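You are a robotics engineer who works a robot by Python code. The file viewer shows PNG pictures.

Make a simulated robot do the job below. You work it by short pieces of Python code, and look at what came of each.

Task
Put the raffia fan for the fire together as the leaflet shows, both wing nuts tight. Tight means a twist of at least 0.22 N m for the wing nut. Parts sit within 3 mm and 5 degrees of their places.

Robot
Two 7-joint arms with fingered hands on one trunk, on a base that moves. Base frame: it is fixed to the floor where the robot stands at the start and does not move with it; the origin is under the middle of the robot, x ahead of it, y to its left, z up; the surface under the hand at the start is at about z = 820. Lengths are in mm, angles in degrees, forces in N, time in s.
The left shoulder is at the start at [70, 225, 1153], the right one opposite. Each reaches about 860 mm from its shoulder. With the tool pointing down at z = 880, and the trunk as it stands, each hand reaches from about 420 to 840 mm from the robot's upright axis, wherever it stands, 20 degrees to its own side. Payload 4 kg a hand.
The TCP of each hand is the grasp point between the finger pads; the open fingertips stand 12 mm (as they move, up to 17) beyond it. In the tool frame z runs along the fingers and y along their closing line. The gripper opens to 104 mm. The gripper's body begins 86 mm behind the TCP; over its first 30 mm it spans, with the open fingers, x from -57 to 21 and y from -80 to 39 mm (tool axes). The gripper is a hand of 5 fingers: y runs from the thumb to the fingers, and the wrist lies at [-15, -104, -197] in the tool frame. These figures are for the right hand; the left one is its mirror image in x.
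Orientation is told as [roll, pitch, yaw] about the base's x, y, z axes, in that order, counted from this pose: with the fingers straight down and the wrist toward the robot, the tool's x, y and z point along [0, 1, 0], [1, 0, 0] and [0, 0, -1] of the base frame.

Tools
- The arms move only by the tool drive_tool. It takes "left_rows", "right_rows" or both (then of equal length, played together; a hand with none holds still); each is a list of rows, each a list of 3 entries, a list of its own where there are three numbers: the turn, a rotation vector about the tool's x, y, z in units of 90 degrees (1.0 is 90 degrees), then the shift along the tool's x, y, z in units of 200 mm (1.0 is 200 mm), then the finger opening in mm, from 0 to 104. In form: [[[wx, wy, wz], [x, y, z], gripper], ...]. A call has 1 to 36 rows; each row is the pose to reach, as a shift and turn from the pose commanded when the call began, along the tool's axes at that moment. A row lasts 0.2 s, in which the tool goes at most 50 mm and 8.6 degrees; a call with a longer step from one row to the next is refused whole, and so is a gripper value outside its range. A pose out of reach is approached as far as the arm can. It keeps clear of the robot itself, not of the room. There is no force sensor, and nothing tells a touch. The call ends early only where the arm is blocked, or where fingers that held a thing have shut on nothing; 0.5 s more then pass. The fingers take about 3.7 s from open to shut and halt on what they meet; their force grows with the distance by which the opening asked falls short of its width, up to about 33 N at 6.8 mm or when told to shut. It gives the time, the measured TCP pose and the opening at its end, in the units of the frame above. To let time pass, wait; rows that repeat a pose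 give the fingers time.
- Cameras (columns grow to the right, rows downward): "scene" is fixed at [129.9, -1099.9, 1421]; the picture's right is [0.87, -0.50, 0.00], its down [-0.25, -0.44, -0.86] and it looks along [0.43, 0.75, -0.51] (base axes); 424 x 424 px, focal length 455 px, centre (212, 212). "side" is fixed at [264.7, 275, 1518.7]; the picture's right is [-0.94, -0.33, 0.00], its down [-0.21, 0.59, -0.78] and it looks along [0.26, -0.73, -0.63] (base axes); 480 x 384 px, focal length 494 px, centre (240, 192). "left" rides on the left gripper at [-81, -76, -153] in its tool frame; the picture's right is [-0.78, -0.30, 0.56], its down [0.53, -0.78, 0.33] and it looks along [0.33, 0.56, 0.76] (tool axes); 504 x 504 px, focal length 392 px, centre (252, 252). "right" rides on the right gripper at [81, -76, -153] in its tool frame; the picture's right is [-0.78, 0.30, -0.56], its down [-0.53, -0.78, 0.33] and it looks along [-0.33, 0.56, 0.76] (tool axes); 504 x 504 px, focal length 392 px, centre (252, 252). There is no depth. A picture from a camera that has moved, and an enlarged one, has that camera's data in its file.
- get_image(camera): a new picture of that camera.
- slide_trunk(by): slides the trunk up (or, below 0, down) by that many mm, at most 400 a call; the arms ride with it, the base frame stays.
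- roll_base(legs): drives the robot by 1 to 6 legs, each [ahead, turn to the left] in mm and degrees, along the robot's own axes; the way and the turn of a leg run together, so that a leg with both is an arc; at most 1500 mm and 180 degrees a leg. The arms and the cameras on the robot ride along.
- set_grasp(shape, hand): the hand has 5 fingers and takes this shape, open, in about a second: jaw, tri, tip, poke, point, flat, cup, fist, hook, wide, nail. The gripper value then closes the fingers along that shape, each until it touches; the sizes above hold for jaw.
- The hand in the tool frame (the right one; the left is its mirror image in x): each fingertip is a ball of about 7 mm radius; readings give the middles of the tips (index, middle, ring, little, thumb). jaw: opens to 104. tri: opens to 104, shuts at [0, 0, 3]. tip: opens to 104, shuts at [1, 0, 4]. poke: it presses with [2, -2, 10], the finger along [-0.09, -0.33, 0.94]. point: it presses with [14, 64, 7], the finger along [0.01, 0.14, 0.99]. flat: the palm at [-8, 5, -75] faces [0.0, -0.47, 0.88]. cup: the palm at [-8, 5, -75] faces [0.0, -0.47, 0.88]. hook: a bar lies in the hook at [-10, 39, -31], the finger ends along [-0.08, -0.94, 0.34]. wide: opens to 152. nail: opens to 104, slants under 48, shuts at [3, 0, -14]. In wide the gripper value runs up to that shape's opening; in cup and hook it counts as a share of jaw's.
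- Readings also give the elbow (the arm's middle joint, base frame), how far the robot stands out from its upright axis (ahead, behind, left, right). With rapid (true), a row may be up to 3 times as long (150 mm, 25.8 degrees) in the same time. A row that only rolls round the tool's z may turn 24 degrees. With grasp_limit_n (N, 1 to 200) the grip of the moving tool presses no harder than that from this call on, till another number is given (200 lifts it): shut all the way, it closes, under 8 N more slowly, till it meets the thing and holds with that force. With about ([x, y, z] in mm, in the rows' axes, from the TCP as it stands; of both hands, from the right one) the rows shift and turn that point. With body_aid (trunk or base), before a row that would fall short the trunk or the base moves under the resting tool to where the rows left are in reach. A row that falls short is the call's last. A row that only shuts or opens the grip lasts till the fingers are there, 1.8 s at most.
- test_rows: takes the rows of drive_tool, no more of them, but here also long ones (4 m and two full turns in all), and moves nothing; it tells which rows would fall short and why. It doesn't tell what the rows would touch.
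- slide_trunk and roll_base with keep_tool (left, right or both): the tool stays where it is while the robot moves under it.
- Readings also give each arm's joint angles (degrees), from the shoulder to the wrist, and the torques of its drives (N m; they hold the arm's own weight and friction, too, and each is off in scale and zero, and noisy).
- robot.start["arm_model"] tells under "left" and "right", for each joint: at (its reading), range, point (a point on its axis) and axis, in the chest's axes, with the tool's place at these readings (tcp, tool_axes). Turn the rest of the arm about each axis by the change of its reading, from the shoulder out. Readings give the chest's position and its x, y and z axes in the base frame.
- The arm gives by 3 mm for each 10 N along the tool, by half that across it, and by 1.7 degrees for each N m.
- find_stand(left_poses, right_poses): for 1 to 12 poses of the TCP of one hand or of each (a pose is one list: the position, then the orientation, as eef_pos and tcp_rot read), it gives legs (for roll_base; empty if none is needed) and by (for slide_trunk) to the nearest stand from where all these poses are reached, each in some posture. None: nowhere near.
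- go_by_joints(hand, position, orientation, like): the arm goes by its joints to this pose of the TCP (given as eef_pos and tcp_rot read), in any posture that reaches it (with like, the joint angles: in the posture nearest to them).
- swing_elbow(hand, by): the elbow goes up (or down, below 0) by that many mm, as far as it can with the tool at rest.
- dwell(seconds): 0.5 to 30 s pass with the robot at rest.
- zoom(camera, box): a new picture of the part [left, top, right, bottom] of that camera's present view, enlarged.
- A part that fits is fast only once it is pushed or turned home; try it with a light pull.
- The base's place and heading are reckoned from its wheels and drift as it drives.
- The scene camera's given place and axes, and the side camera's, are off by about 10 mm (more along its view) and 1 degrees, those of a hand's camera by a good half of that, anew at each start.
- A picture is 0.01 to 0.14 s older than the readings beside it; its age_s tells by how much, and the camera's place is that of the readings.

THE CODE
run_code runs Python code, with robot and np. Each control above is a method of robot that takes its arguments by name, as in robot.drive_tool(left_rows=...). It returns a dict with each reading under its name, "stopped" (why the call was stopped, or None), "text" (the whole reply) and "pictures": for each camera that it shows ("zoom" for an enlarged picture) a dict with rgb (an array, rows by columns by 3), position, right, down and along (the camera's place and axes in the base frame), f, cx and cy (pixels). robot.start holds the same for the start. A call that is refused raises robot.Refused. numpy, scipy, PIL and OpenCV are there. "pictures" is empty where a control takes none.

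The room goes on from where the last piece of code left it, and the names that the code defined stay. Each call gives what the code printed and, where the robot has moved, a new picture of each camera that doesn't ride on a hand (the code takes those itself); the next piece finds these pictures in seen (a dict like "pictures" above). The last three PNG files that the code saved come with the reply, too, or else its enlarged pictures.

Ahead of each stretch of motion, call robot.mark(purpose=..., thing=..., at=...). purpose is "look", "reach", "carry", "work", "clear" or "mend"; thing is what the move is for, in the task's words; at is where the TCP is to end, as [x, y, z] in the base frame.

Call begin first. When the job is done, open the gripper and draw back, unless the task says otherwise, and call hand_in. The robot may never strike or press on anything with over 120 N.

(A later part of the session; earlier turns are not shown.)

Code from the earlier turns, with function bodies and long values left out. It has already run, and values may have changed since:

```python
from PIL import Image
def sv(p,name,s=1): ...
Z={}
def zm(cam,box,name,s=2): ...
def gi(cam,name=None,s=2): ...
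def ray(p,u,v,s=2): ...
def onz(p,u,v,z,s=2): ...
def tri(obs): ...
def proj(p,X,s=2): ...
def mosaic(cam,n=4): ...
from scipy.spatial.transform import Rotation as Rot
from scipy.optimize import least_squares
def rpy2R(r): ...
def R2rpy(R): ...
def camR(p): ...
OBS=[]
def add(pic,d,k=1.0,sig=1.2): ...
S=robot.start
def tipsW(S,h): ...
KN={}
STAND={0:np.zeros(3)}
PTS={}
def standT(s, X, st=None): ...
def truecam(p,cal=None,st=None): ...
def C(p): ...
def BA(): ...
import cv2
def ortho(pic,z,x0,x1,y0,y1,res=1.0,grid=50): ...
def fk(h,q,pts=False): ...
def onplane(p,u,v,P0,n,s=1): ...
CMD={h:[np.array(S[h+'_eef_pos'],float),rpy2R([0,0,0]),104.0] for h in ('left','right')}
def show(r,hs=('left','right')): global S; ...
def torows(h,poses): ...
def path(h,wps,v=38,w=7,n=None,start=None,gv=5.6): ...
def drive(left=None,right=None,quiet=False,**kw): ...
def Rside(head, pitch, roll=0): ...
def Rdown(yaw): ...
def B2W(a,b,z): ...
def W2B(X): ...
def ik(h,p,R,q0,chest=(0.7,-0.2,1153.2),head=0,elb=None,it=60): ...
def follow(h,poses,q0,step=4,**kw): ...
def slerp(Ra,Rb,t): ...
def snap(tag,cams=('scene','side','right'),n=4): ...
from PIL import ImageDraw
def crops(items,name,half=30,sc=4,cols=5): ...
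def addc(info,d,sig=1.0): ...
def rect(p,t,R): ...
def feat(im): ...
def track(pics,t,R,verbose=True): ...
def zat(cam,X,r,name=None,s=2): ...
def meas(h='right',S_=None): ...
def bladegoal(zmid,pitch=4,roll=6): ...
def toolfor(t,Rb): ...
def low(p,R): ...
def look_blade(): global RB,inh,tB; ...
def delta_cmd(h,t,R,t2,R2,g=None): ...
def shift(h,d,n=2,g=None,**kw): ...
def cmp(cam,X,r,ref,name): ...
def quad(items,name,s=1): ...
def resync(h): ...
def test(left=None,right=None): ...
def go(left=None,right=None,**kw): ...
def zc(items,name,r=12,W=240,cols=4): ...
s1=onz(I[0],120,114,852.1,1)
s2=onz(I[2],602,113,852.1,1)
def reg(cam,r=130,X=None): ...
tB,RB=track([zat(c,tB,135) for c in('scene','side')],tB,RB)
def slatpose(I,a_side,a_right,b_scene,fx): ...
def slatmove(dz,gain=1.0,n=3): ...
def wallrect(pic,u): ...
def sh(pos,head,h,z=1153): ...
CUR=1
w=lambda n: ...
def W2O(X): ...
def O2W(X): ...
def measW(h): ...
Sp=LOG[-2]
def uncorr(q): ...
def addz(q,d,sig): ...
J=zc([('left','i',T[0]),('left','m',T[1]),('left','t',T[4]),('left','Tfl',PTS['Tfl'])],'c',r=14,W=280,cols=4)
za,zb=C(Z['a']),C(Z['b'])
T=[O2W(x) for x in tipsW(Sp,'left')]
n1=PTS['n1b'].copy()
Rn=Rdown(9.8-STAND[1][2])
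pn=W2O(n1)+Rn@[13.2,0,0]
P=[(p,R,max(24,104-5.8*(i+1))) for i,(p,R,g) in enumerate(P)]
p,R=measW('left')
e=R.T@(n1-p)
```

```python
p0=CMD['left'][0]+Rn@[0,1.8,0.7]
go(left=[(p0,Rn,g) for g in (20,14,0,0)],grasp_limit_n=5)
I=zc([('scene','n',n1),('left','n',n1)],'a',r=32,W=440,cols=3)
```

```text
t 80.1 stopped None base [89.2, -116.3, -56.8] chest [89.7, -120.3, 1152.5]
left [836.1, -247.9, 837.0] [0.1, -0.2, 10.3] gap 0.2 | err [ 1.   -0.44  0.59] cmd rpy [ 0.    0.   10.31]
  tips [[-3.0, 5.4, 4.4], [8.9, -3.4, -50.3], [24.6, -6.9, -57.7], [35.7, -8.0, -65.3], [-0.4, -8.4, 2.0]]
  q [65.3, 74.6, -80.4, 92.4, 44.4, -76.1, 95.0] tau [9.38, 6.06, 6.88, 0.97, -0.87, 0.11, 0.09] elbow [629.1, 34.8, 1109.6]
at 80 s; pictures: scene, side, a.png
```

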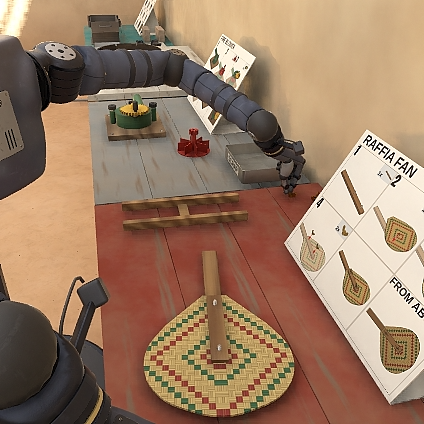

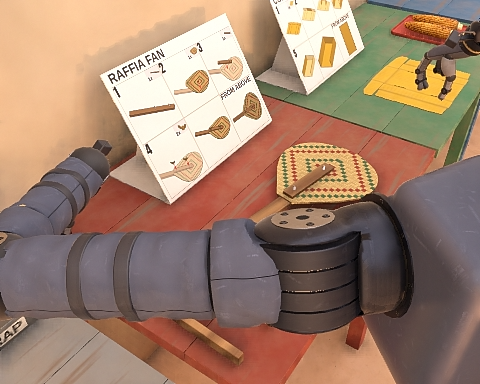

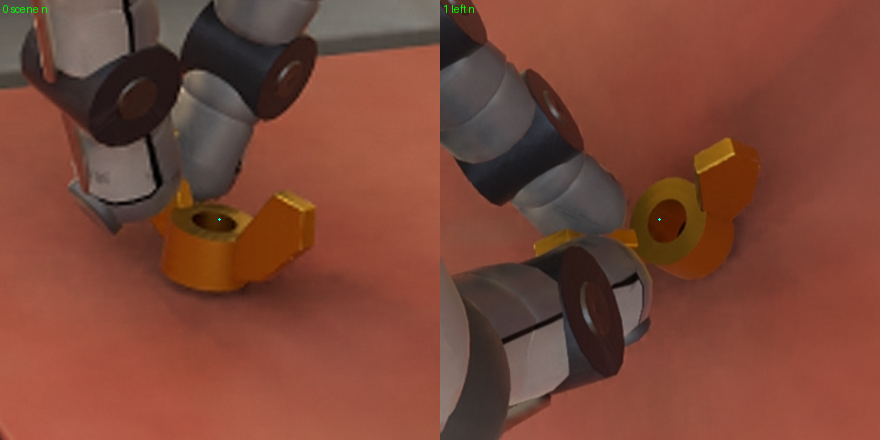

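```python
p0=CMD['left'][0]
robot.mark(purpose='carry',thing='wing nut',at=(W2O(s1)+[0,13,16]).tolist())
go(left=[(p0+[0,0,z],Rn,0) for z in (4,11,19,25)],grasp_limit_n=6)
p,R=measW('left'); X=p+R@[-13,0,8]
I=zc([('scene','n',X),('left','n',X)],'a',r=22,W=500,cols=3)
```

```text
t 81.4 stopped None base [89.2, -116.3, -56.8] chest [89.6, -120.3, 1152.6]
left [835.2, -248.2, 861.9] [0.1, -0.2, 10.3] gap 0.3 | err [ 0.1  -0.74  0.49] cmd rpy [ 0.    0.   10.31]
  tips [[-1.6, 4.1, 4.4], [8.8, -2.2, -59.3], [24.1, -5.5, -65.1], [37.1, -6.4, -70.7], [-0.6, -8.6, 4.0]]
  q [67.1, 75.6, -78.7, 93.7, 45.7, -78.9, 92.8] tau [9.51, 6.53, 6.82, 1.42, -0.95, 0.13, 0.0] elbow [633.5, 37.9, 1117.9]
at 81 s; pictures: scene, side, a.png
```

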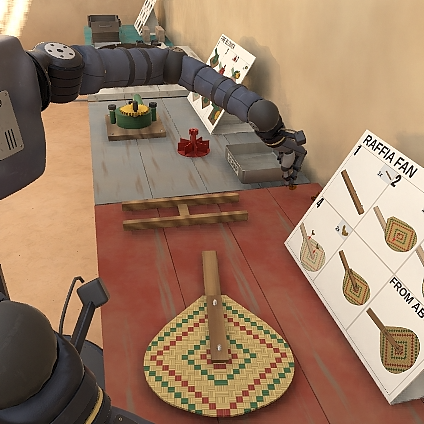

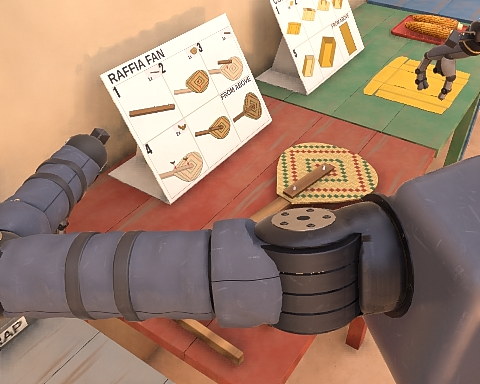

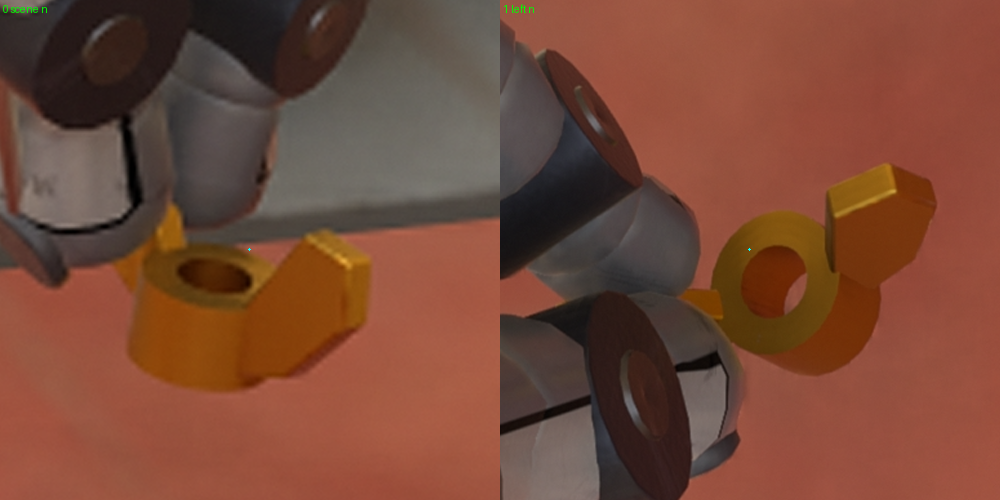

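```python
NH=8.3
def nutpts(H=None,ri=11,ro=17,zw=None):
    H=H or NH; zw=zw or H+9.8
    return dict(c=[0,0,H],ip=[ri,1.45,zw],im=[ri,-1.45,zw],op=[ro,1.45,zw],om=[ro,-1.45,zw],w=[13.9,0,zw],w2=[-13.9,0,zw],i=[ri,0,zw],o=[ro,0,zw],i2=[-ri,0,zw],o2=[-ro,0,zw])
def nutfit(views,t,R,fitH=False):
    def f(x):
        tt=t+x[:3];RR=Rot.from_rotvec(x[3:6]).as_matrix()@R; H=NH+(x[6] if fitH else 0); Pn=nutpts(H); r=[x[6]*.01]
        for q,d in views:
            off=x[7:10] if q['cam'] in('left','right') else np.zeros(3)
            for k,v in d.items():
                if k in Pn:
                    o,dd=ray(q,*v,1); r+=list(np.cross(tt+RR@Pn[k]-o-off,dd))
                else:
                    z,rad=dict(top=(H,6.5),bot=(0,6.5),hb=(0,3.25))[k]
                    for uv in v:
                        o,dd=ray(q,*uv,1); th=np.linspace(0,2*np.pi,360); X=tt+np.c_[rad*np.cos(th),rad*np.sin(th),0*th+z]@RR.T
                        X0=RR.T@(o+off-tt);D0=RR.T@dd; Y=X0+D0*(z-X0[2])/D0[2]; nrm=np.r_[Y[:2]/np.hypot(*Y[:2]),0]; tg=np.array([-nrm[1],nrm[0],0]); m=np.cross(tg,D0); m/=np.linalg.norm(m)
                        r.append((np.hypot(*Y[:2])-rad)*abs(m@nrm))
        return np.r_[r,x[7:10]*.15]
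    s=least_squares(f,np.zeros(10)); x=s.x; tt=t+x[:3];RR=Rot.from_rotvec(x[3:6]).as_matrix()@R
    print('nut',tt,'axis',np.round(RR[:,2],3).tolist(),'tilt %.1f wing %.1f rms %.2f'%(np.degrees(np.arccos(RR[2,2])),np.degrees(np.arctan2(RR[1,0],RR[0,0])),np.sqrt(np.mean(s.fun**2))),'H',round(NH+x[6],2),'camoff',x[7:10]); return tt,RR,x[7:10]
Rz=lambda a: Rot.from_euler('z',a,degrees=True).as_matrix()
nutfit([(C('z1'),dict(c=(221,188),w2=(137,60),w=(326,159),bot=[(160,258),(185,276),(220,282)])),(C('z2'),dict(c=(572,205),w2=(441,276),w=(621,97),i=(602.5,118.5),o=(640,77),top=[(520,205),(575,147),(625,203),(570,264)],bot=[(657,218),(610,275),(640,260)]))],n1-[0,0,8.5],Rz(-80),True)
tN,RN,off=nutfit([(I[0],dict(c=(215,276),i=(317,234),o=(360,262),bot=[(130,355),(170,383),(220,391)],top=[(143,266),(180,299),(220,309)])),(I[1],dict(c=(774,281),i=(832.5,204.5),o=(888.5,175.5),top=[(712,295),(740,232),(790,211),(838,285),(800,342),(765,353)],bot=[(880,300),(865,347),(815,375)]))],X-[0,0,8],Rz(-80))
p,R=measW('left'); nin=(R.T@(tN-p-off),R.T@RN); print(nin)
s1=s1+(PTS['s1t']-[437.31,-555.08,851.56]); s2=s2+(PTS['s2t']-[391.86,-649.67,851.62])
J=zc([('scene','s1',s1),('side','s1',s1),('scene','s2',s2),('side','s2',s2)],'a',r=10)
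```

```text
nut [ 833.02 -266.98  820.5 ] axis [-0.007, -0.004, 1.0] tilt 0.4 wing -80.1 rms 0.07 H 8.12 camoff [ 0.48 -0.29  0.07]
nut [ 831.14 -265.13  842.42] axis [0.068, -0.024, 0.997] tilt 4.2 wing -87.9 rms 0.12 H 8.3 camoff [0.05 1.53 1.6 ]
(array([-11.78,  -2.09,  21.06]), array([[-0.99, -0.13, -0.03],
       [-0.13,  0.99,  0.07],
       [ 0.02,  0.07, -1.  ]]))
at 81 s; pictures: a.png
```

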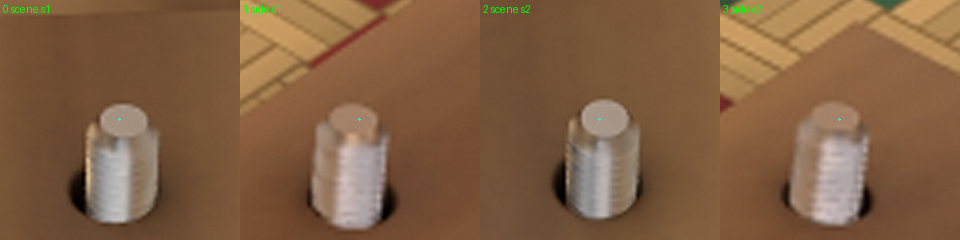

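```python
NH=8.05
s1=tri([(J[0],124,120,1),(J[1],353,119,1)])[0]; s2=tri([(J[2],604,118,1),(J[3],834,118,1)])[0]; print(s1,s2,np.linalg.norm(s1-s2))
nin=(R.T@(tN-p-off/2),R.T@RN)
def nuttool(X,wing,g=0):
    Rn_=Rz(wing-STAND[CUR][2])@nin[1].T; return (W2O(X)-Rn_@nin[0],Rn_,g)
w0=-80
p0=CMD['left'][0]; hov=nuttool(s1+[0,0,7],w0)
P=path('left',[(np.array([690,-325,905.]),slerp(Rn,hov[1],.4),0),(hov[0]+[35,30,22],hov[1],0),hov],v=32)
print(len(P),test(left=P))
print(test(left=P[1::2]+[nuttool(s1,w0-a) for a in range(0,241,12)]),len(P[1::2]))
```

```text
[ 437.2 -553.5  853.8] [ 392.2 -647.6  854. ] 104.30651945108707
21 True
left hand would fall short: row 27, 28, 29, 30, 31 (row 27: joint 3, 6, 7 at its end (1 is at the shoulder); short by 1.0 mm and 99.0 degrees; another posture of the arm reaches the last pose; with body_aid the robot looks for a place from which the rows are in reach)
False 10
at 81 s; pictures: scene, side
```

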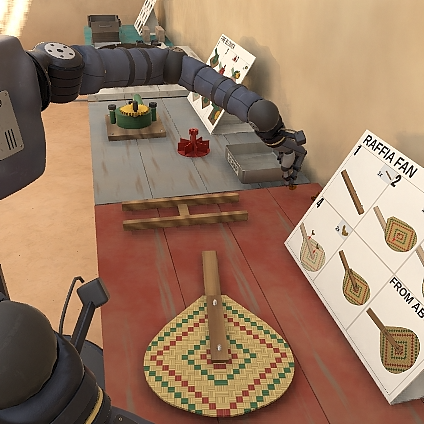

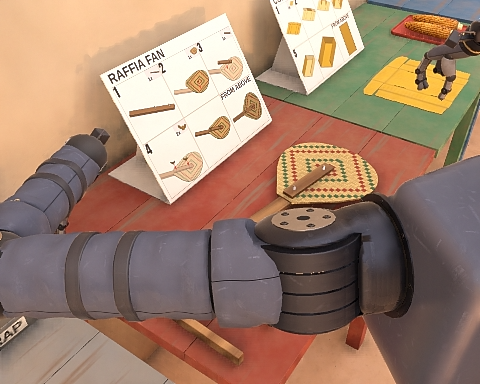

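```python
robot.mark(purpose='carry',thing='wing nut',at=nuttool(s1,w0)[0].tolist())
go(left=P)
def nutlook(s,r=22,W=440,cams=('scene','left','side')):
    global I,tN,RN
    p,R=measW('left'); tN=p+R@nin[0];RN=R@nin[1]; print('pred nut-stud',tN-s,'wing',np.degrees(np.arctan2(RN[1,0],RN[0,0])).round(1))
    I=zc([(c,'n',s+[0,0,9]) for c in cams],'a',r=r,W=W,cols=3)
nutlook(s1,25)
```

```text
t 86.1 stopped None base [89.2, -116.3, -56.8] chest [89.0, -119.1, 1153.8]
left [440.4, -540.2, 881.3] [-1.9, -3.8, 18.2] gap 0.3 | err [-0.51 -1.06  0.54] cmd rpy [-1.93 -3.82 18.25]
  tips [[-1.6, 4.1, 4.4], [8.8, -2.2, -59.3], [24.8, -3.7, -65.9], [37.1, -6.4, -70.7], [-1.2, -9.4, 3.5]]
  q [94.5, 5.1, -110.8, 82.7, 76.4, -105.6, 152.0] tau [17.16, 1.57, 5.13, -0.07, -0.67, -0.47, 0.07] elbow [499.9, -324.6, 1171.7]
pred nut-stud [-0.54 -1.05  7.53] wing -80.0
at 86 s; pictures: scene, side, a.png
```

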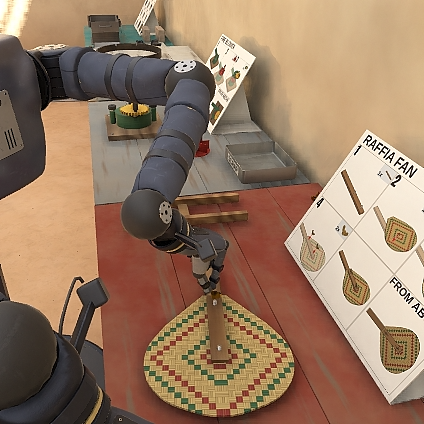

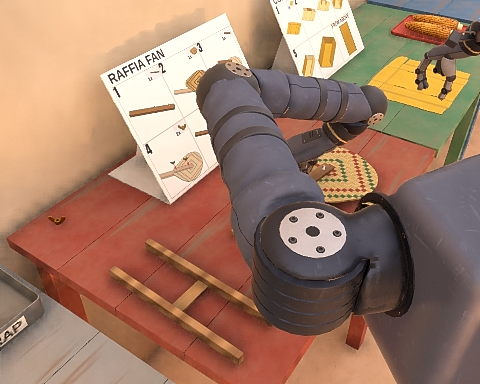

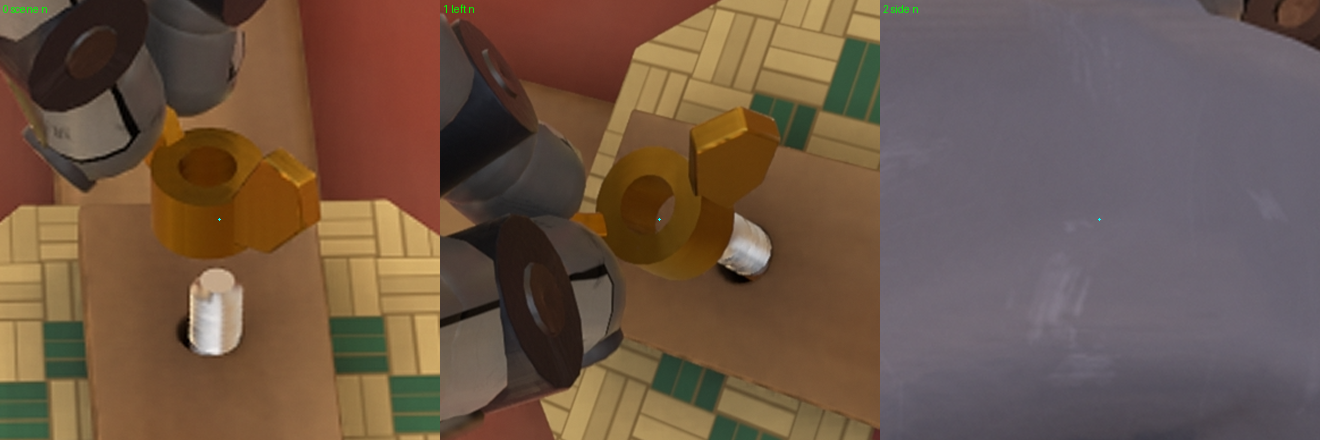

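```python
bm=PTS['bm'].copy();bn=PTS['bn'].copy()
ea=(bn-bm);ea[2]=0;HS=np.linalg.norm(ea);ea/=HS; eb=np.array([-ea[1],ea[0],0]); RB0=np.array([ea,eb,[0,0,1.]]).T
ta=rect(C('right0'),bm,RB0); tb=rect(C('scene0'),bm,RB0); tl=rect(C('left0'),bm,RB0); TEX=tb.copy()
for tt in (tl,ta):
    m=cv2.erode((tt.sum(2)>0).astype('u1'),np.ones((7,7)))>0; TEX[m]=tt[m]
TF=feat(TEX)
tB,RB=track([C('scene2'),C('side2')],tB+[-.5,1.5,1.7],RB)
fx=reg('left')
def fixed(q): q=fx(q); q['cam']='x'; return q
tN,RN,_=nutfit([(I[0],dict(c=(208,167),i=(272,152),o=(308,183),bot=[(154,230),(175,252),(205,259)],top=[(152,168),(175,136),(208,128),(200,204)])),(fixed(I[1]),dict(c=(648,204),i=(696.5,140),o=(745,117.5),top=[(596,210),(620,162),(660,147),(701,210),(680,250),(640,264)],bot=[(733,215),(718,260),(675,279)]))],tN,RN)
print(tN-s1); p,R=measW('left'); print(R.T@(tN-p),R.T@RN)
def overlay(name,views,t,R):
    im=Image.open(name+'.png'); d=ImageDraw.Draw(im); th=np.linspace(0,2*np.pi,40)
    W_=np.array([(6.5,NH),(11,NH+9.8),(17,NH+9.8),(18,12.2),(12.5,4.8),(6.5,2.3)])
    for q in views:
        L=[np.c_[r*np.cos(th),r*np.sin(th),0*th+z] for r,z in((6.5,0),(6.5,NH),(3.25,NH))]+[np.c_[sg*W_[:,0],0*W_[:,0],W_[:,1]] for sg in(1,-1)]
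        for l in L: d.line([tuple(proj(q,t+R@x,1)) for x in l],fill=(0,255,255))
    im.save(name+'.png')
overlay('a',[I[0],fixed(I[1])],tN,RN)
```

```text
n [(94, 0.26), (87, 0.12)] mid [ 391.66 -646.38  838.13] neck [ 438.27 -552.28  837.83] rpy [ 0.08  0.17 63.65]
n [(4, 0.13)] mid [ 395.92 -636.59  797.45] neck [ 436.06 -563.54  861.31] rpy [  4.41 -37.45  61.21]
reg shift at neck [  2.21  11.25 -23.49]
nut [ 433.68 -540.51  852.05] axis [0.747, 0.264, 0.61] tilt 52.4 wing -85.8 rms 2.21 H 8.05 camoff [0. 0. 0.]
[-3.52 12.99 -1.75]
[ 3.55 -1.13 29.14] [[-0.93 -0.37  0.01]
 [-0.2   0.52  0.83]
 [-0.31  0.77 -0.56]]
at 86 s; pictures: a.png
```

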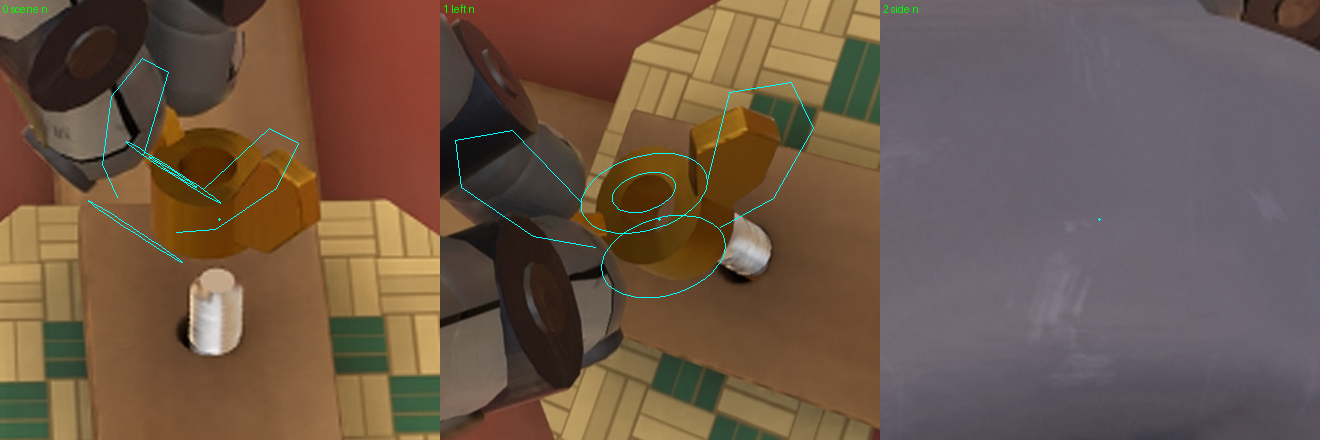

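```python
def pin(q,uv,X):
    o,d=ray(q,*uv,1); e=(X-o)-d*((X-o)@d); q=dict(q); q['position']=q['position']+e; q['cam']='x'; print('pin',e); return q
nutlook(s1,25)
q1=pin(I[1],(748.5,254.5),s1-[0,0,8]); q0=pin(I[0],(217,280),s1)
tN,RN,_=nutfit([(q0,dict(c=(208,167),i=(272,152),o=(308,183),bot=[(154,230),(175,252),(205,259)],top=[(152,168),(175,136),(208,128),(200,204)])),(q1,dict(c=(648,204),i=(696.5,140),o=(745,117.5),top=[(596,210),(620,162),(660,147),(701,210),(680,250),(640,264)],bot=[(733,215),(718,260),(675,279)]))],tN,RN)
print(tN-s1); p,R=measW('left'); print(R.T@(tN-p),R.T@RN)
overlay('a',[q0,q1],tN,RN)
def studover(name,views,s):
    im=Image.open(name+'.png'); d=ImageDraw.Draw(im); th=np.linspace(0,2*np.pi,40)
    for q in views:
        for r,z in((2,0),(3,-8)): d.line([tuple(proj(q,s+[r*np.cos(a),r*np.sin(a),z],1)) for a in th],fill=(255,0,255))
    im.save(name+'.png')
studover('a',[q0,q1],s1); gi('left','b',1)
```

```text
pred nut-stud [-0.54 -1.05  7.53] wing -80.0
pin [-0.08  2.33  1.04]
pin [ 0.1  -0.01  0.05]
nut [ 436.15 -553.72  863.63] axis [-0.024, -0.006, 1.0] tilt 1.4 wing -79.3 rms 0.25 H 8.05 camoff [0. 0. 0.]
[-1.05 -0.22  9.83]
[-10.16  -2.02  17.92] [[-0.99 -0.12 -0.03]
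 [-0.12  0.99  0.04]
 [ 0.03  0.04 -1.  ]]
at 86 s; pictures: a.png, b.png
```

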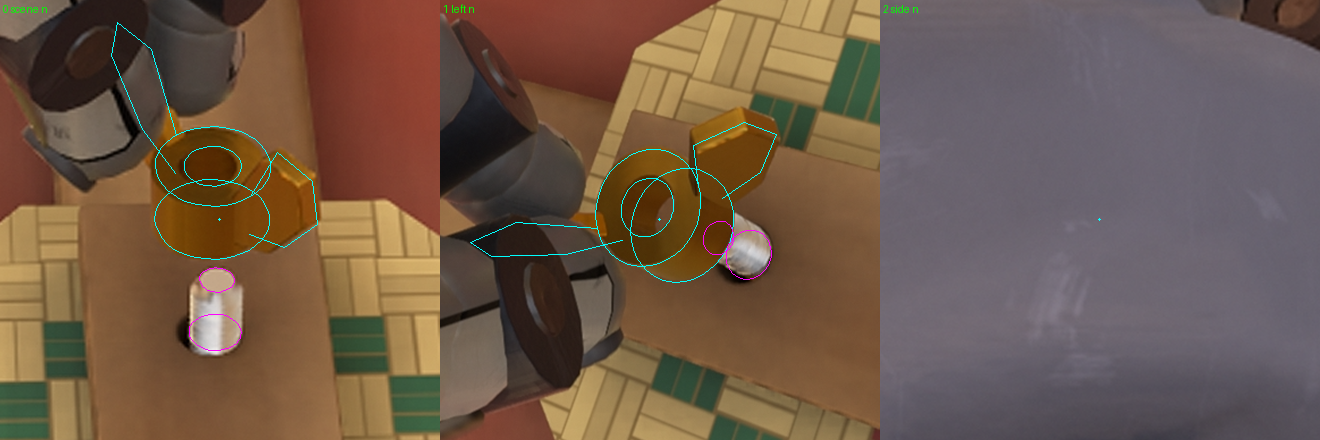

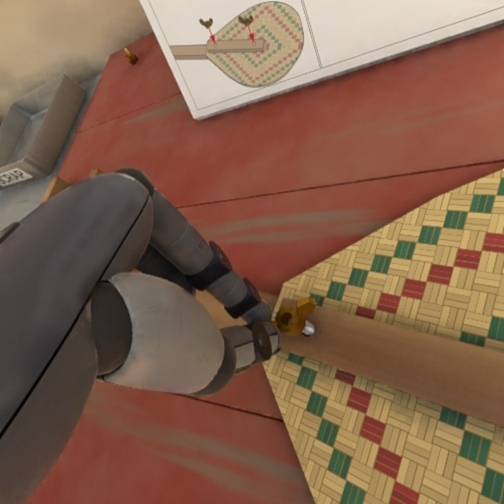

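```python
KW=dict(chest=np.array(S['chest position']),head=S['robot x, y, heading'][2])
pw=np.array([235,-705,915.]);Rw=Rdown(12)
q,e,el=ik('right',pw,Rw,[50,40,20,80,60,-70,50],**KW); print(q,e,el)
for p_,y_ in [(s1,-30),(s1,-90),(s2,-30),(s2,-120),(s1,30)]:
    q2,e,el=ik('right',W2O(p_),Rdown(y_),q,**KW); print(y_,q2.round(),round(e,3),el.round())
```

```text
[ 44.68  29.58 -20.11  89.06  69.35 -94.95 -39.81] 0.000176916431064388 [ -73.01 -568.54  960.71]
-30 [ 39.  -1. -42.  93.  15. -87.  21.] 0.0 [  73. -475.  907.]
-90 [  41.  -16.  -44.   78.  -20. -110.   70.] 0.0 [ 146. -422.  926.]
-30 [ 41.   7. -34.  89.  24. -82.  11.] 0.0 [  38. -510.  918.]
-120 [  47.  -18.  -29.   63.  -30. -113.   84.] 0.0 [ 164. -439.  955.]
30 [ 50.   2. -39.  74.  59. -85. -43.] 0.0 [  83. -519.  952.]
at 86 s; pictures: none, as the robot has not moved
```

```python
pw=np.array([230,-715,940.])
qa=np.array(S['right_joint angles'])
for q0 in ([45,35,-20,89,69,-92,-40],[30,75,-30,89,85,-70,-20]):
    q,e,el=ik('right',pw,Rw,q0,**KW); print(q.round(),e,el.round())
    print([ (Rz(KW['head'])@fk('right',qa+(q-qa)*t)[0]+KW['chest']).round().tolist() for t in np.linspace(0,1,7)])
P=path('right',[(pw,Rw,44)]); print(test(right=P)); follow('right',P,qa,**KW)
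```

```text
[ 49.  31. -22.  87.  72. -96. -39.] 4.581591701543338e-05 [ -76. -581.  980.]
[[202.0, -880.0, 965.0], [54.0, -992.0, 1113.0], [-148.0, -1028.0, 1158.0], [-268.0, -998.0, 1050.0], [-188.0, -938.0, 895.0], [31.0, -848.0, 852.0], [230.0, -715.0, 940.0]]
[ 55.  40. -37.  87.  83. -85. -37.] 3.0544003718842194e-05 [-111. -598. 1018.]
[[202.0, -880.0, 965.0], [53.0, -988.0, 1109.0], [-141.0, -1022.0, 1153.0], [-252.0, -997.0, 1051.0], [-173.0, -943.0, 905.0], [39.0, -853.0, 862.0], [230.0, -715.0, 940.0]]
True
0 [ 203. -870.  963.] [-58. 147.  25.  70. -33.  27. 163.] 0.0 [ -70. -602. 1288.]
4 [ 216. -798.  952.] [-54. 147.  22.  80. -10.  29. 126.] 0.0 [ -78. -595. 1304.]
8 [ 228. -725.  941.] [-53. 146.  24.  87.  -4.  35. 103.] 0.0 [ -79. -594. 1306.]
9 [ 230. -715.  940.] [-54. 146.  25.  88.  -4.  37. 101.] 0.0 [ -78. -594. 1305.]
at 86 s; pictures: scene, side
```

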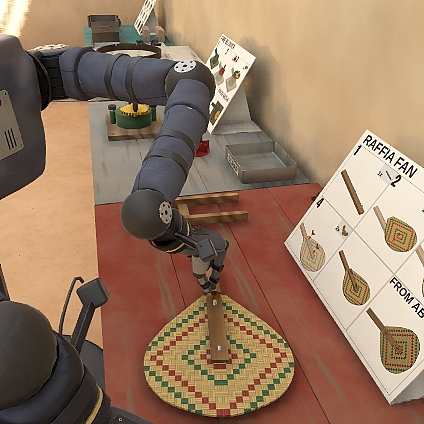

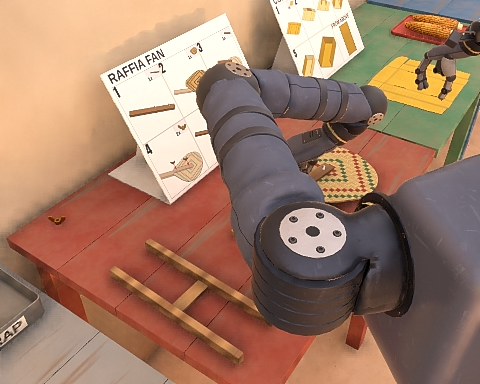

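```python
robot.mark(purpose='reach',thing='wing nut',at=pw.tolist())
try:
    r=robot.go_by_joints(hand='right',position=pw.tolist(),orientation=[0,0,12],like=[30,70,-25,87,95,-70,-35]); show(r); resync('right')
except robot.Refused as ex: print('refused',ex)
nutlook(s1,25,cams=('scene','left','right'))
```

```text
t 91.3 stopped None base [89.2, -116.3, -56.8] chest [88.8, -119.2, 1153.6]
left [440.6, -540.3, 881.4] [-1.9, -3.8, 18.2] gap 0.3 | err [-0.31 -1.16  0.64] cmd rpy [-1.93 -3.82 18.25]
  tips [[-1.6, 4.1, 4.4], [8.8, -2.2, -59.3], [24.8, -3.7, -65.9], [37.1, -6.4, -70.7], [-1.2, -9.4, 3.5]]
  q [94.5, 5.1, -110.8, 82.7, 76.4, -105.5, 151.9] tau [16.87, 1.3, 5.51, -0.69, -0.53, -0.54, 0.01] elbow [499.9, -324.6, 1171.7]
right [231.8, -714.0, 939.6] [0.0, -0.1, 12.2] gap 43.8 | err [ 30.02 166.09 -24.82] cmd rpy [  0.07   0.43 -41.36]
  tips [[9.3, 29.3, 4.5], [-8.8, 28.3, 3.3], [-25.0, -7.1, -55.1], [-36.0, -9.6, -61.6], [0.0, -29.7, 3.7]]
  q [58.0, 43.0, -42.7, 87.4, 87.1, -81.5, -36.7] tau [14.87, 2.91, 6.82, 2.94, 0.51, 0.58, -0.07] elbow [-120.9, -602.5, 1033.7]
resync right [ 230.16 -714.97  940.3 ] [-0.02  0.03 12.01] was [ 201.78 -880.09  964.42] [  0.07   0.43 -41.36] rms 0.388302542926492
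pred nut-stud [-0.34 -1.15  7.63] wing -80.0
at 91 s; pictures: scene, side, a.png
```

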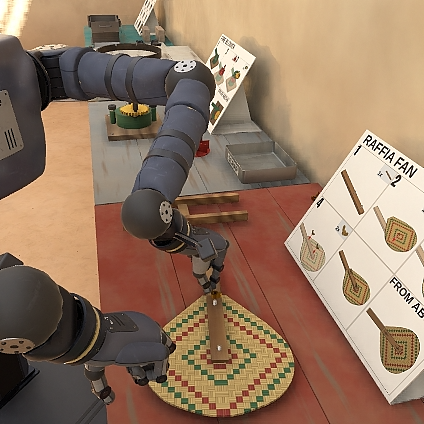

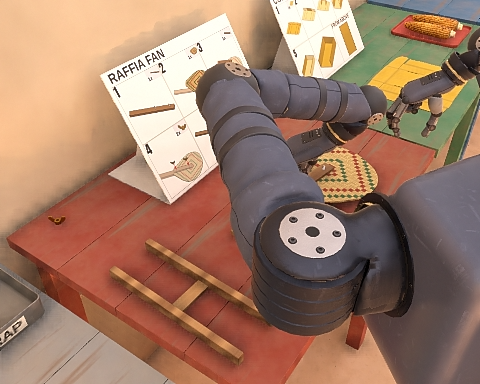

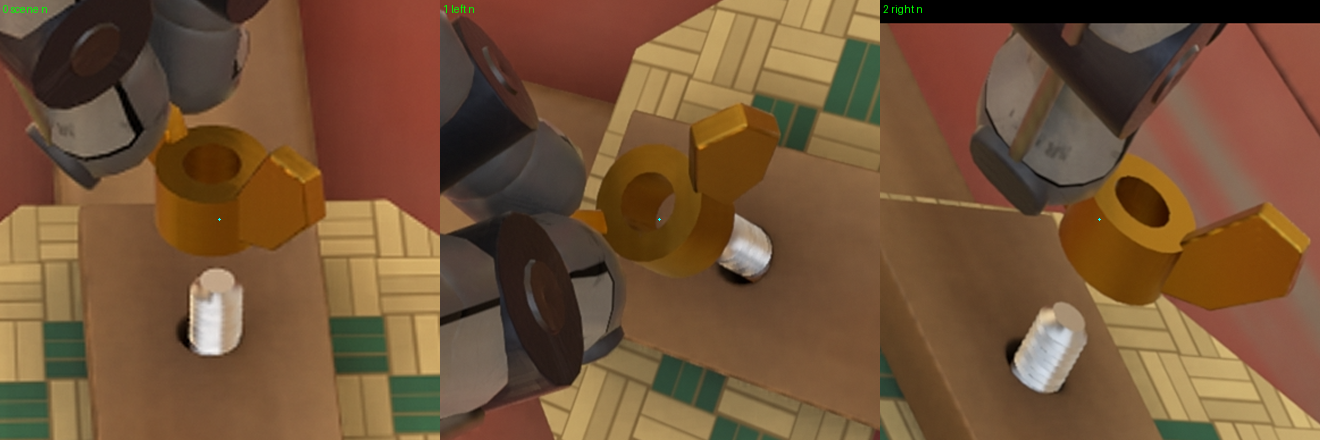

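```python
q0=pin(I[0],(217,280),s1); q1=pin(I[1],(748.5,255),s1-[0,0,8]); q2=pin(I[2],(1068,318),s1)
tN,RN,_=nutfit([(q0,dict(c=(212,164),i=(277,148),o=(314,180),bot=[(158,227),(179,249),(209,256)],top=[(156,165),(179,133),(212,125),(204,201)])),
 (q1,dict(c=(648,201),i=(696.5,137),o=(745,114),top=[(596,207),(620,159),(660,144),(701,207),(680,247),(640,261)],bot=[(733,212),(718,257),(675,277)])),
 (q2,dict(c=(1142,202),i=(1265,208),o=(1306,247),bot=[(1060,238),(1085,283),(1135,305)],top=[(1128,154),(1195,225),(1160,254)]))],tN,RN)
print(tN-s1); p,R=measW('left'); nin=(R.T@(tN-p),R.T@RN); print(nin)
overlay('a',[q0,q1,q2],tN,RN); studover('a',[q0,q1,q2],s1)
```

```text
pin [ 0.1  -0.01  0.05]
pin [-0.02  2.32  1.05]
pin [1.2  2.61 2.64]
nut [ 436.08 -554.65  865.01] axis [-0.028, -0.005, 1.0] tilt 1.6 wing -78.7 rms 0.20 H 8.05 camoff [0. 0. 0.]
[-1.12 -1.15 11.21]
(array([-10.92,  -2.44,  16.64]), array([[-0.99, -0.11, -0.03],
       [-0.11,  0.99,  0.04],
       [ 0.03,  0.04, -1.  ]]))
at 91 s; pictures: a.png
```

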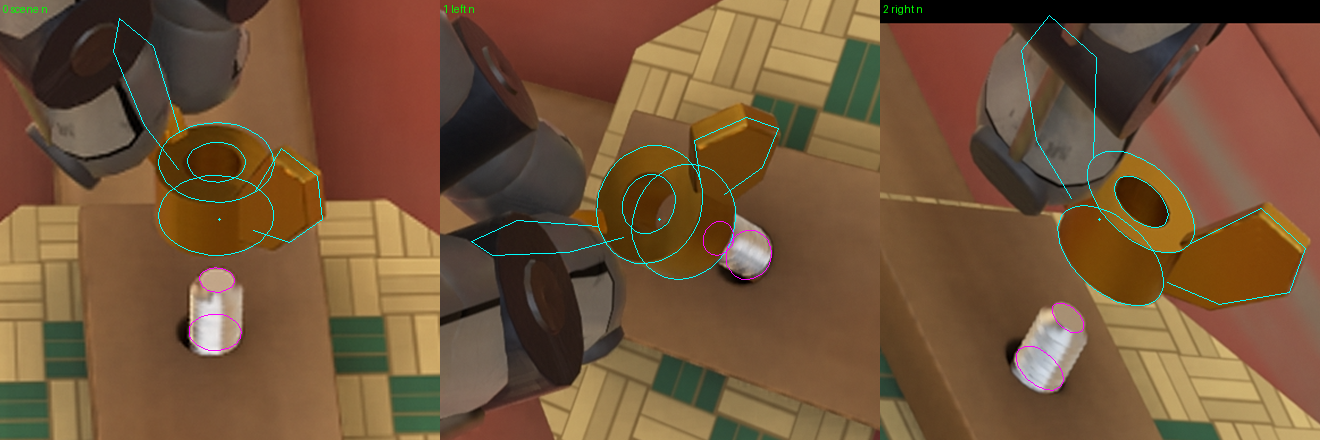

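```python
def nutmove(target,level=True,n=4,dw=0):
    ax=np.cross(RN[:,2],[0,0,1]) if level else np.zeros(3)
    D=Rz(dw)@Rot.from_rotvec(ax).as_matrix()
    return path('left',[delta_cmd('left',W2O(tN),np.eye(3),W2O(target),D)],n=n)
robot.mark(purpose='carry',thing='wing nut',at=nuttool(s1,w0)[0].tolist())
go(left=nutmove(s1+[-.2,-.2,1.8]))
nutlook(s1,25,cams=('scene','left','right'))
```

```text
t 92.5 stopped None base [89.2, -116.3, -56.8] chest [88.9, -119.3, 1153.6]
left [441.7, -539.5, 872.0] [-1.6, -2.3, 18.0] gap 0.3 | err [-0.56 -1.4   0.67] cmd rpy [-1.72 -2.19 18.23]
  tips [[-1.6, 4.1, 4.4], [8.8, -2.2, -59.3], [24.8, -3.7, -65.9], [37.1, -6.4, -70.7], [-1.2, -9.4, 3.5]]
  q [93.4, 5.9, -110.7, 82.6, 76.1, -104.2, 151.5] tau [16.03, 1.71, 5.48, -0.5, -0.46, -0.52, 0.02] elbow [508.3, -324.1, 1166.3]
pred nut-stud [-0.48 -0.41  1.79] wing -78.9
at 93 s; pictures: scene, side, a.png
```

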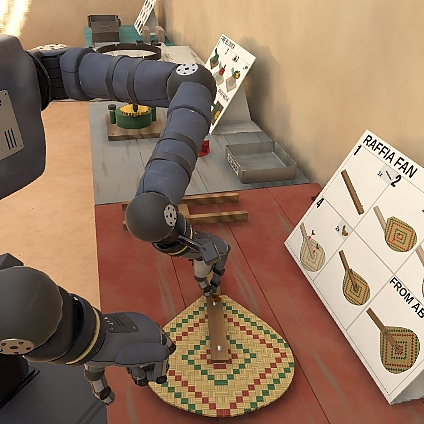

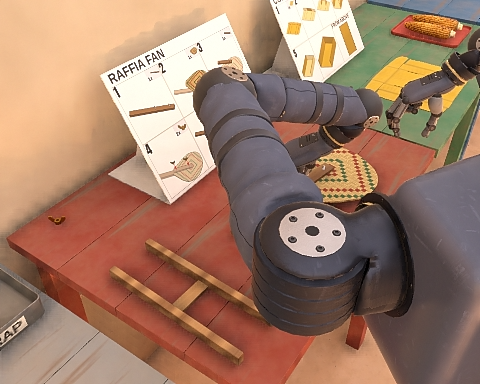

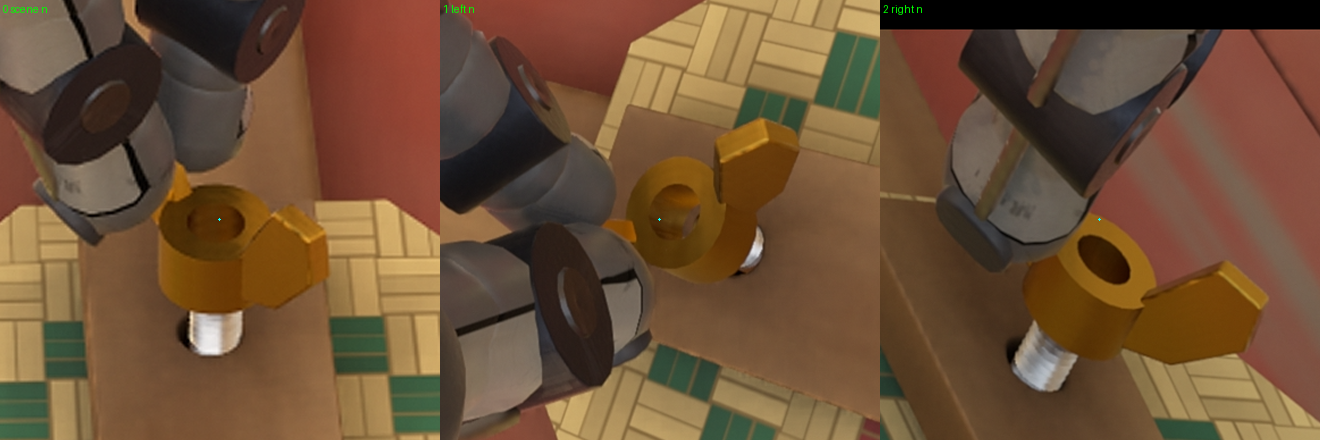

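```python
q0=pin(I[0],(217,280),s1); q1=pin(I[1],(741,249),s1-[0,0,8]); q2=pin(I[2],(1067,317),s1)
c,e=tri([(q0,216,223,1),(q1,675,211,1),(q2,1104,260,1)]); tN=c-[0,0,NH]; print(tN-s1,e)
p,R=measW('left'); nin=(R.T@(tN-p),nin[1]); print(nin[0])
d=s1-tN; shift('left',[d[0]*.6,d[1]*.6,d[2]-2.8],n=4)
nutlook(s1,25,cams=('scene','left','right'))
```

```text
pin [ 0.1  -0.01  0.05]
pin [-0.4   1.43  0.55]
pin [1.24 2.44 2.63]
[-0.1  -0.4   1.25] [0.5, 0.5, 0.1]
[-11.    -2.09  17.19]
t 93.5 stopped None base [89.2, -116.3, -56.8] chest [88.9, -119.3, 1153.6]
left [442.5, -538.5, 867.6] [-1.6, -2.2, 18.1] gap 0.3 | err [ 0.18 -0.64  0.32] cmd rpy [-1.72 -2.19 18.23]
  tips [[-1.6, 4.1, 4.4], [8.8, -2.2, -59.3], [24.8, -3.7, -65.9], [37.1, -6.4, -70.7], [-1.2, -9.4, 3.5]]
  q [93.0, 5.9, -110.9, 82.4, 75.8, -103.9, 151.5] tau [16.95, 1.0, 4.8, -0.65, -0.62, -0.58, 0.02] elbow [508.9, -323.1, 1165.0]
pred nut-stud [ 0.7   0.59 -3.15] wing -78.8
at 94 s; pictures: scene, side, a.png
```

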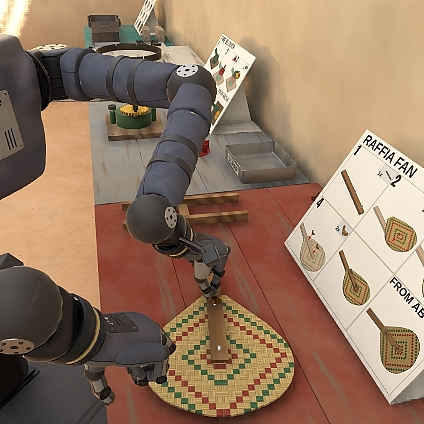

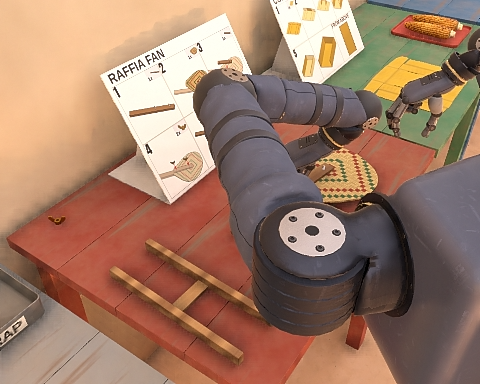

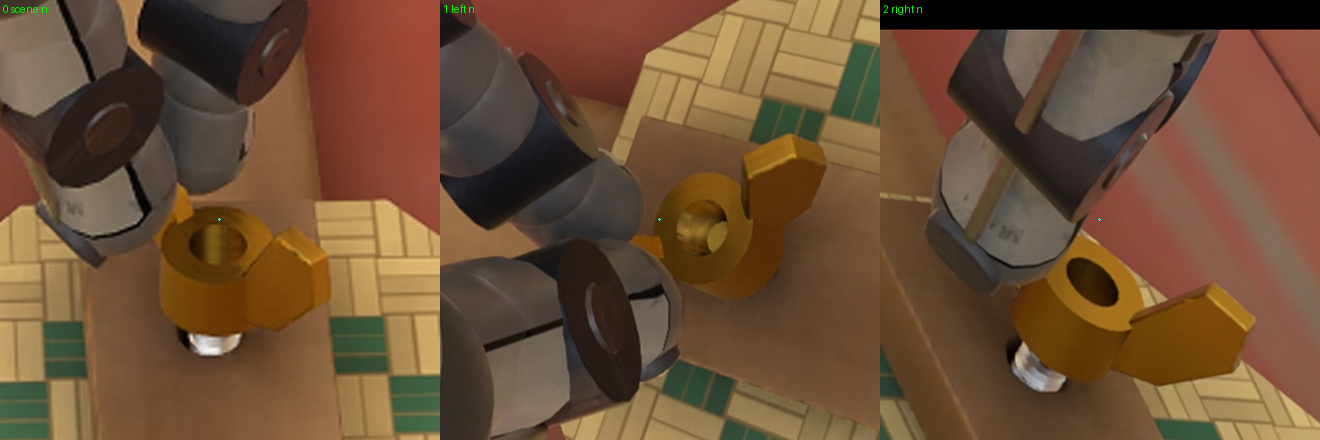

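```python
q0=pin(I[0],(217,280),s1); q2=pin(I[2],(1067,318),s1)
c,e=tri([(q0,218,244,1),(q2,1092.5,282,1)]); print(c-[0,0,NH]-s1,e)
def turn(h,centre,ang,dz=0,step=8,g=None):
    p0,R0_,gg=CMD[h]; n=int(np.ceil(abs(ang)/step))+1; w=np.r_[.5,np.ones(n-2),.5]; ts=np.cumsum(w)/w.sum()
    return [(centre+Rz(ang*t)@(p0-centre)+[0,0,dz*t],Rz(ang*t)@R0_,gg if g is None else g) for t in ts]
cen=CMD['left'][0]+CMD['left'][1]@nin[0]-[.3,.3,0]
P=turn('left',cen,-90,-.8)
robot.mark(purpose='work',thing='wing nut',at=P[-1][0].tolist())
go(left=P)
nutlook(s1,25,cams=('scene','left','right'))
```

```text
pin [ 0.1  -0.01  0.05]
pin [1.27 2.5  2.7 ]
[-0.5  -0.7  -1.65] [0.1, 0.1]
t 96.6 stopped None base [89.2, -116.3, -56.8] chest [89.7, -119.3, 1152.0]
left [456.0, -547.9, 864.8] [-1.8, -2.6, -71.7] gap 0.3 | err [ 0.06 -0.29 -1.68] cmd rpy [ -1.72  -2.19 -71.77]
  tips [[-2.5, 5.4, 4.6], [8.8, -2.2, -59.3], [24.8, -3.7, -65.9], [37.1, -6.4, -70.7], [-1.8, -9.7, 4.0]]
  q [103.4, 29.9, -124.3, 107.7, 46.6, -46.6, 88.2] tau [15.75, 1.14, 6.6, -0.14, -0.77, 0.26, 0.07] elbow [598.3, -217.2, 1209.2]
pred nut-stud [ 0.63  0.18 -5.92] wing -168.6
at 97 s; pictures: scene, side, a.png
```

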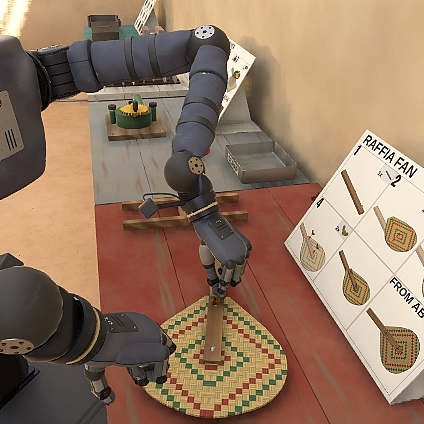

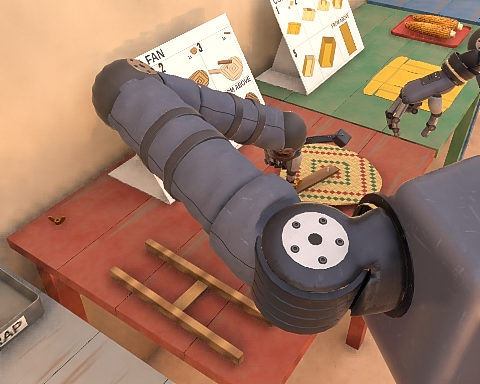

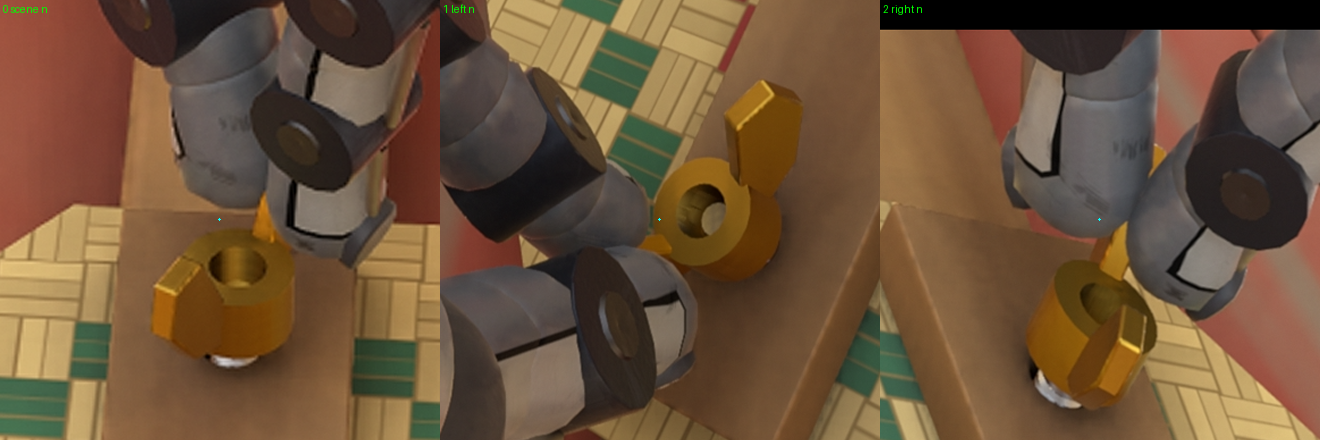

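```python
s1B=RB.T@(s1-tB); s2B=RB.T@(s2-tB); print(s1B,s2B)
ROFF=np.array([1.25,2.5,2.68])
def roff(q): q=dict(q); q['position']=q['position']+ROFF; q['cam']='x'; return q
c,e=tri([(I[0],237,268,1),(roff(I[2]),1105,303,1)]); print(c-[0,0,NH]-s1,e)
J=zc([('scene','s2',s2+[-12,6,0]),('side','s2',s2+[-12,6,0]),('right','s2',s2+[-12,6,0]),('side','n',c)],'a',r=20,W=320)
```

```text
[103.4    0.44  15.97] [-0.9  -1.   15.87]
[ 0.8  -2.8  -3.75] [0.5, 0.5]
at 97 s; pictures: a.png
```

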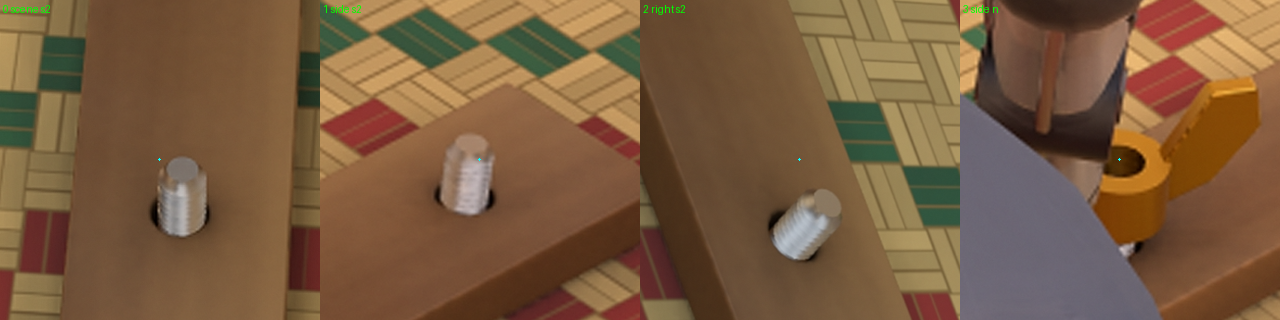

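```python
c0,e=tri([(I[0],237,268,1),(J[3],1120,160,1)]); print(c0-[0,0,NH]-s1,e)
print(tri([(J[0],182.5,169,1),(J[1],470,143,1)]),tri([(J[0],182.5,169,1),(roff(J[2]),825,203,1)]))
P=turn('left',cen,-80,0.8)
robot.mark(purpose='work',thing='wing nut',at=P[-1][0].tolist())
go(left=P)
p,R=measW('left'); print(p+R@nin[0]-s1)
I=zc([('scene','n',c0),('left','n',c0),('right','n',c0),('side','n',c0),('scene','s2',s2+[-14,7,0]),('side','s2',s2+[-14,7,0])],'a',r=22,W=400,cols=3)
```

```text
[ 0.8  -3.1  -4.05] [0.1, 0.1]
(array([ 382. , -644.3,  854.2]), [0.1, 0.1]) (array([ 381.6, -644.8,  854.7]), [0.1, 0.1])
t 99.2 stopped None base [89.2, -116.3, -56.8] chest [89.9, -119.3, 1152.2]
left [448.8, -560.9, 866.5] [-1.9, -2.4, -151.5] gap 0.3 | err [ 0.62 -0.18 -0.78] cmd rpy [  -1.72   -2.19 -151.77]
  tips [[-1.4, 5.3, 3.7], [8.8, -2.2, -59.3], [24.8, -3.7, -65.9], [37.1, -6.4, -70.7], [0.2, -7.6, 2.7]]
  q [84.9, 29.4, -98.5, 73.6, 125.6, -57.5, -64.0] tau [17.91, 0.97, 7.56, 0.6, 0.58, 0.43, 0.03] elbow [598.0, -225.2, 1120.1]
[ 0.5   0.37 -4.19]
at 99 s; pictures: scene, side, a.png
```

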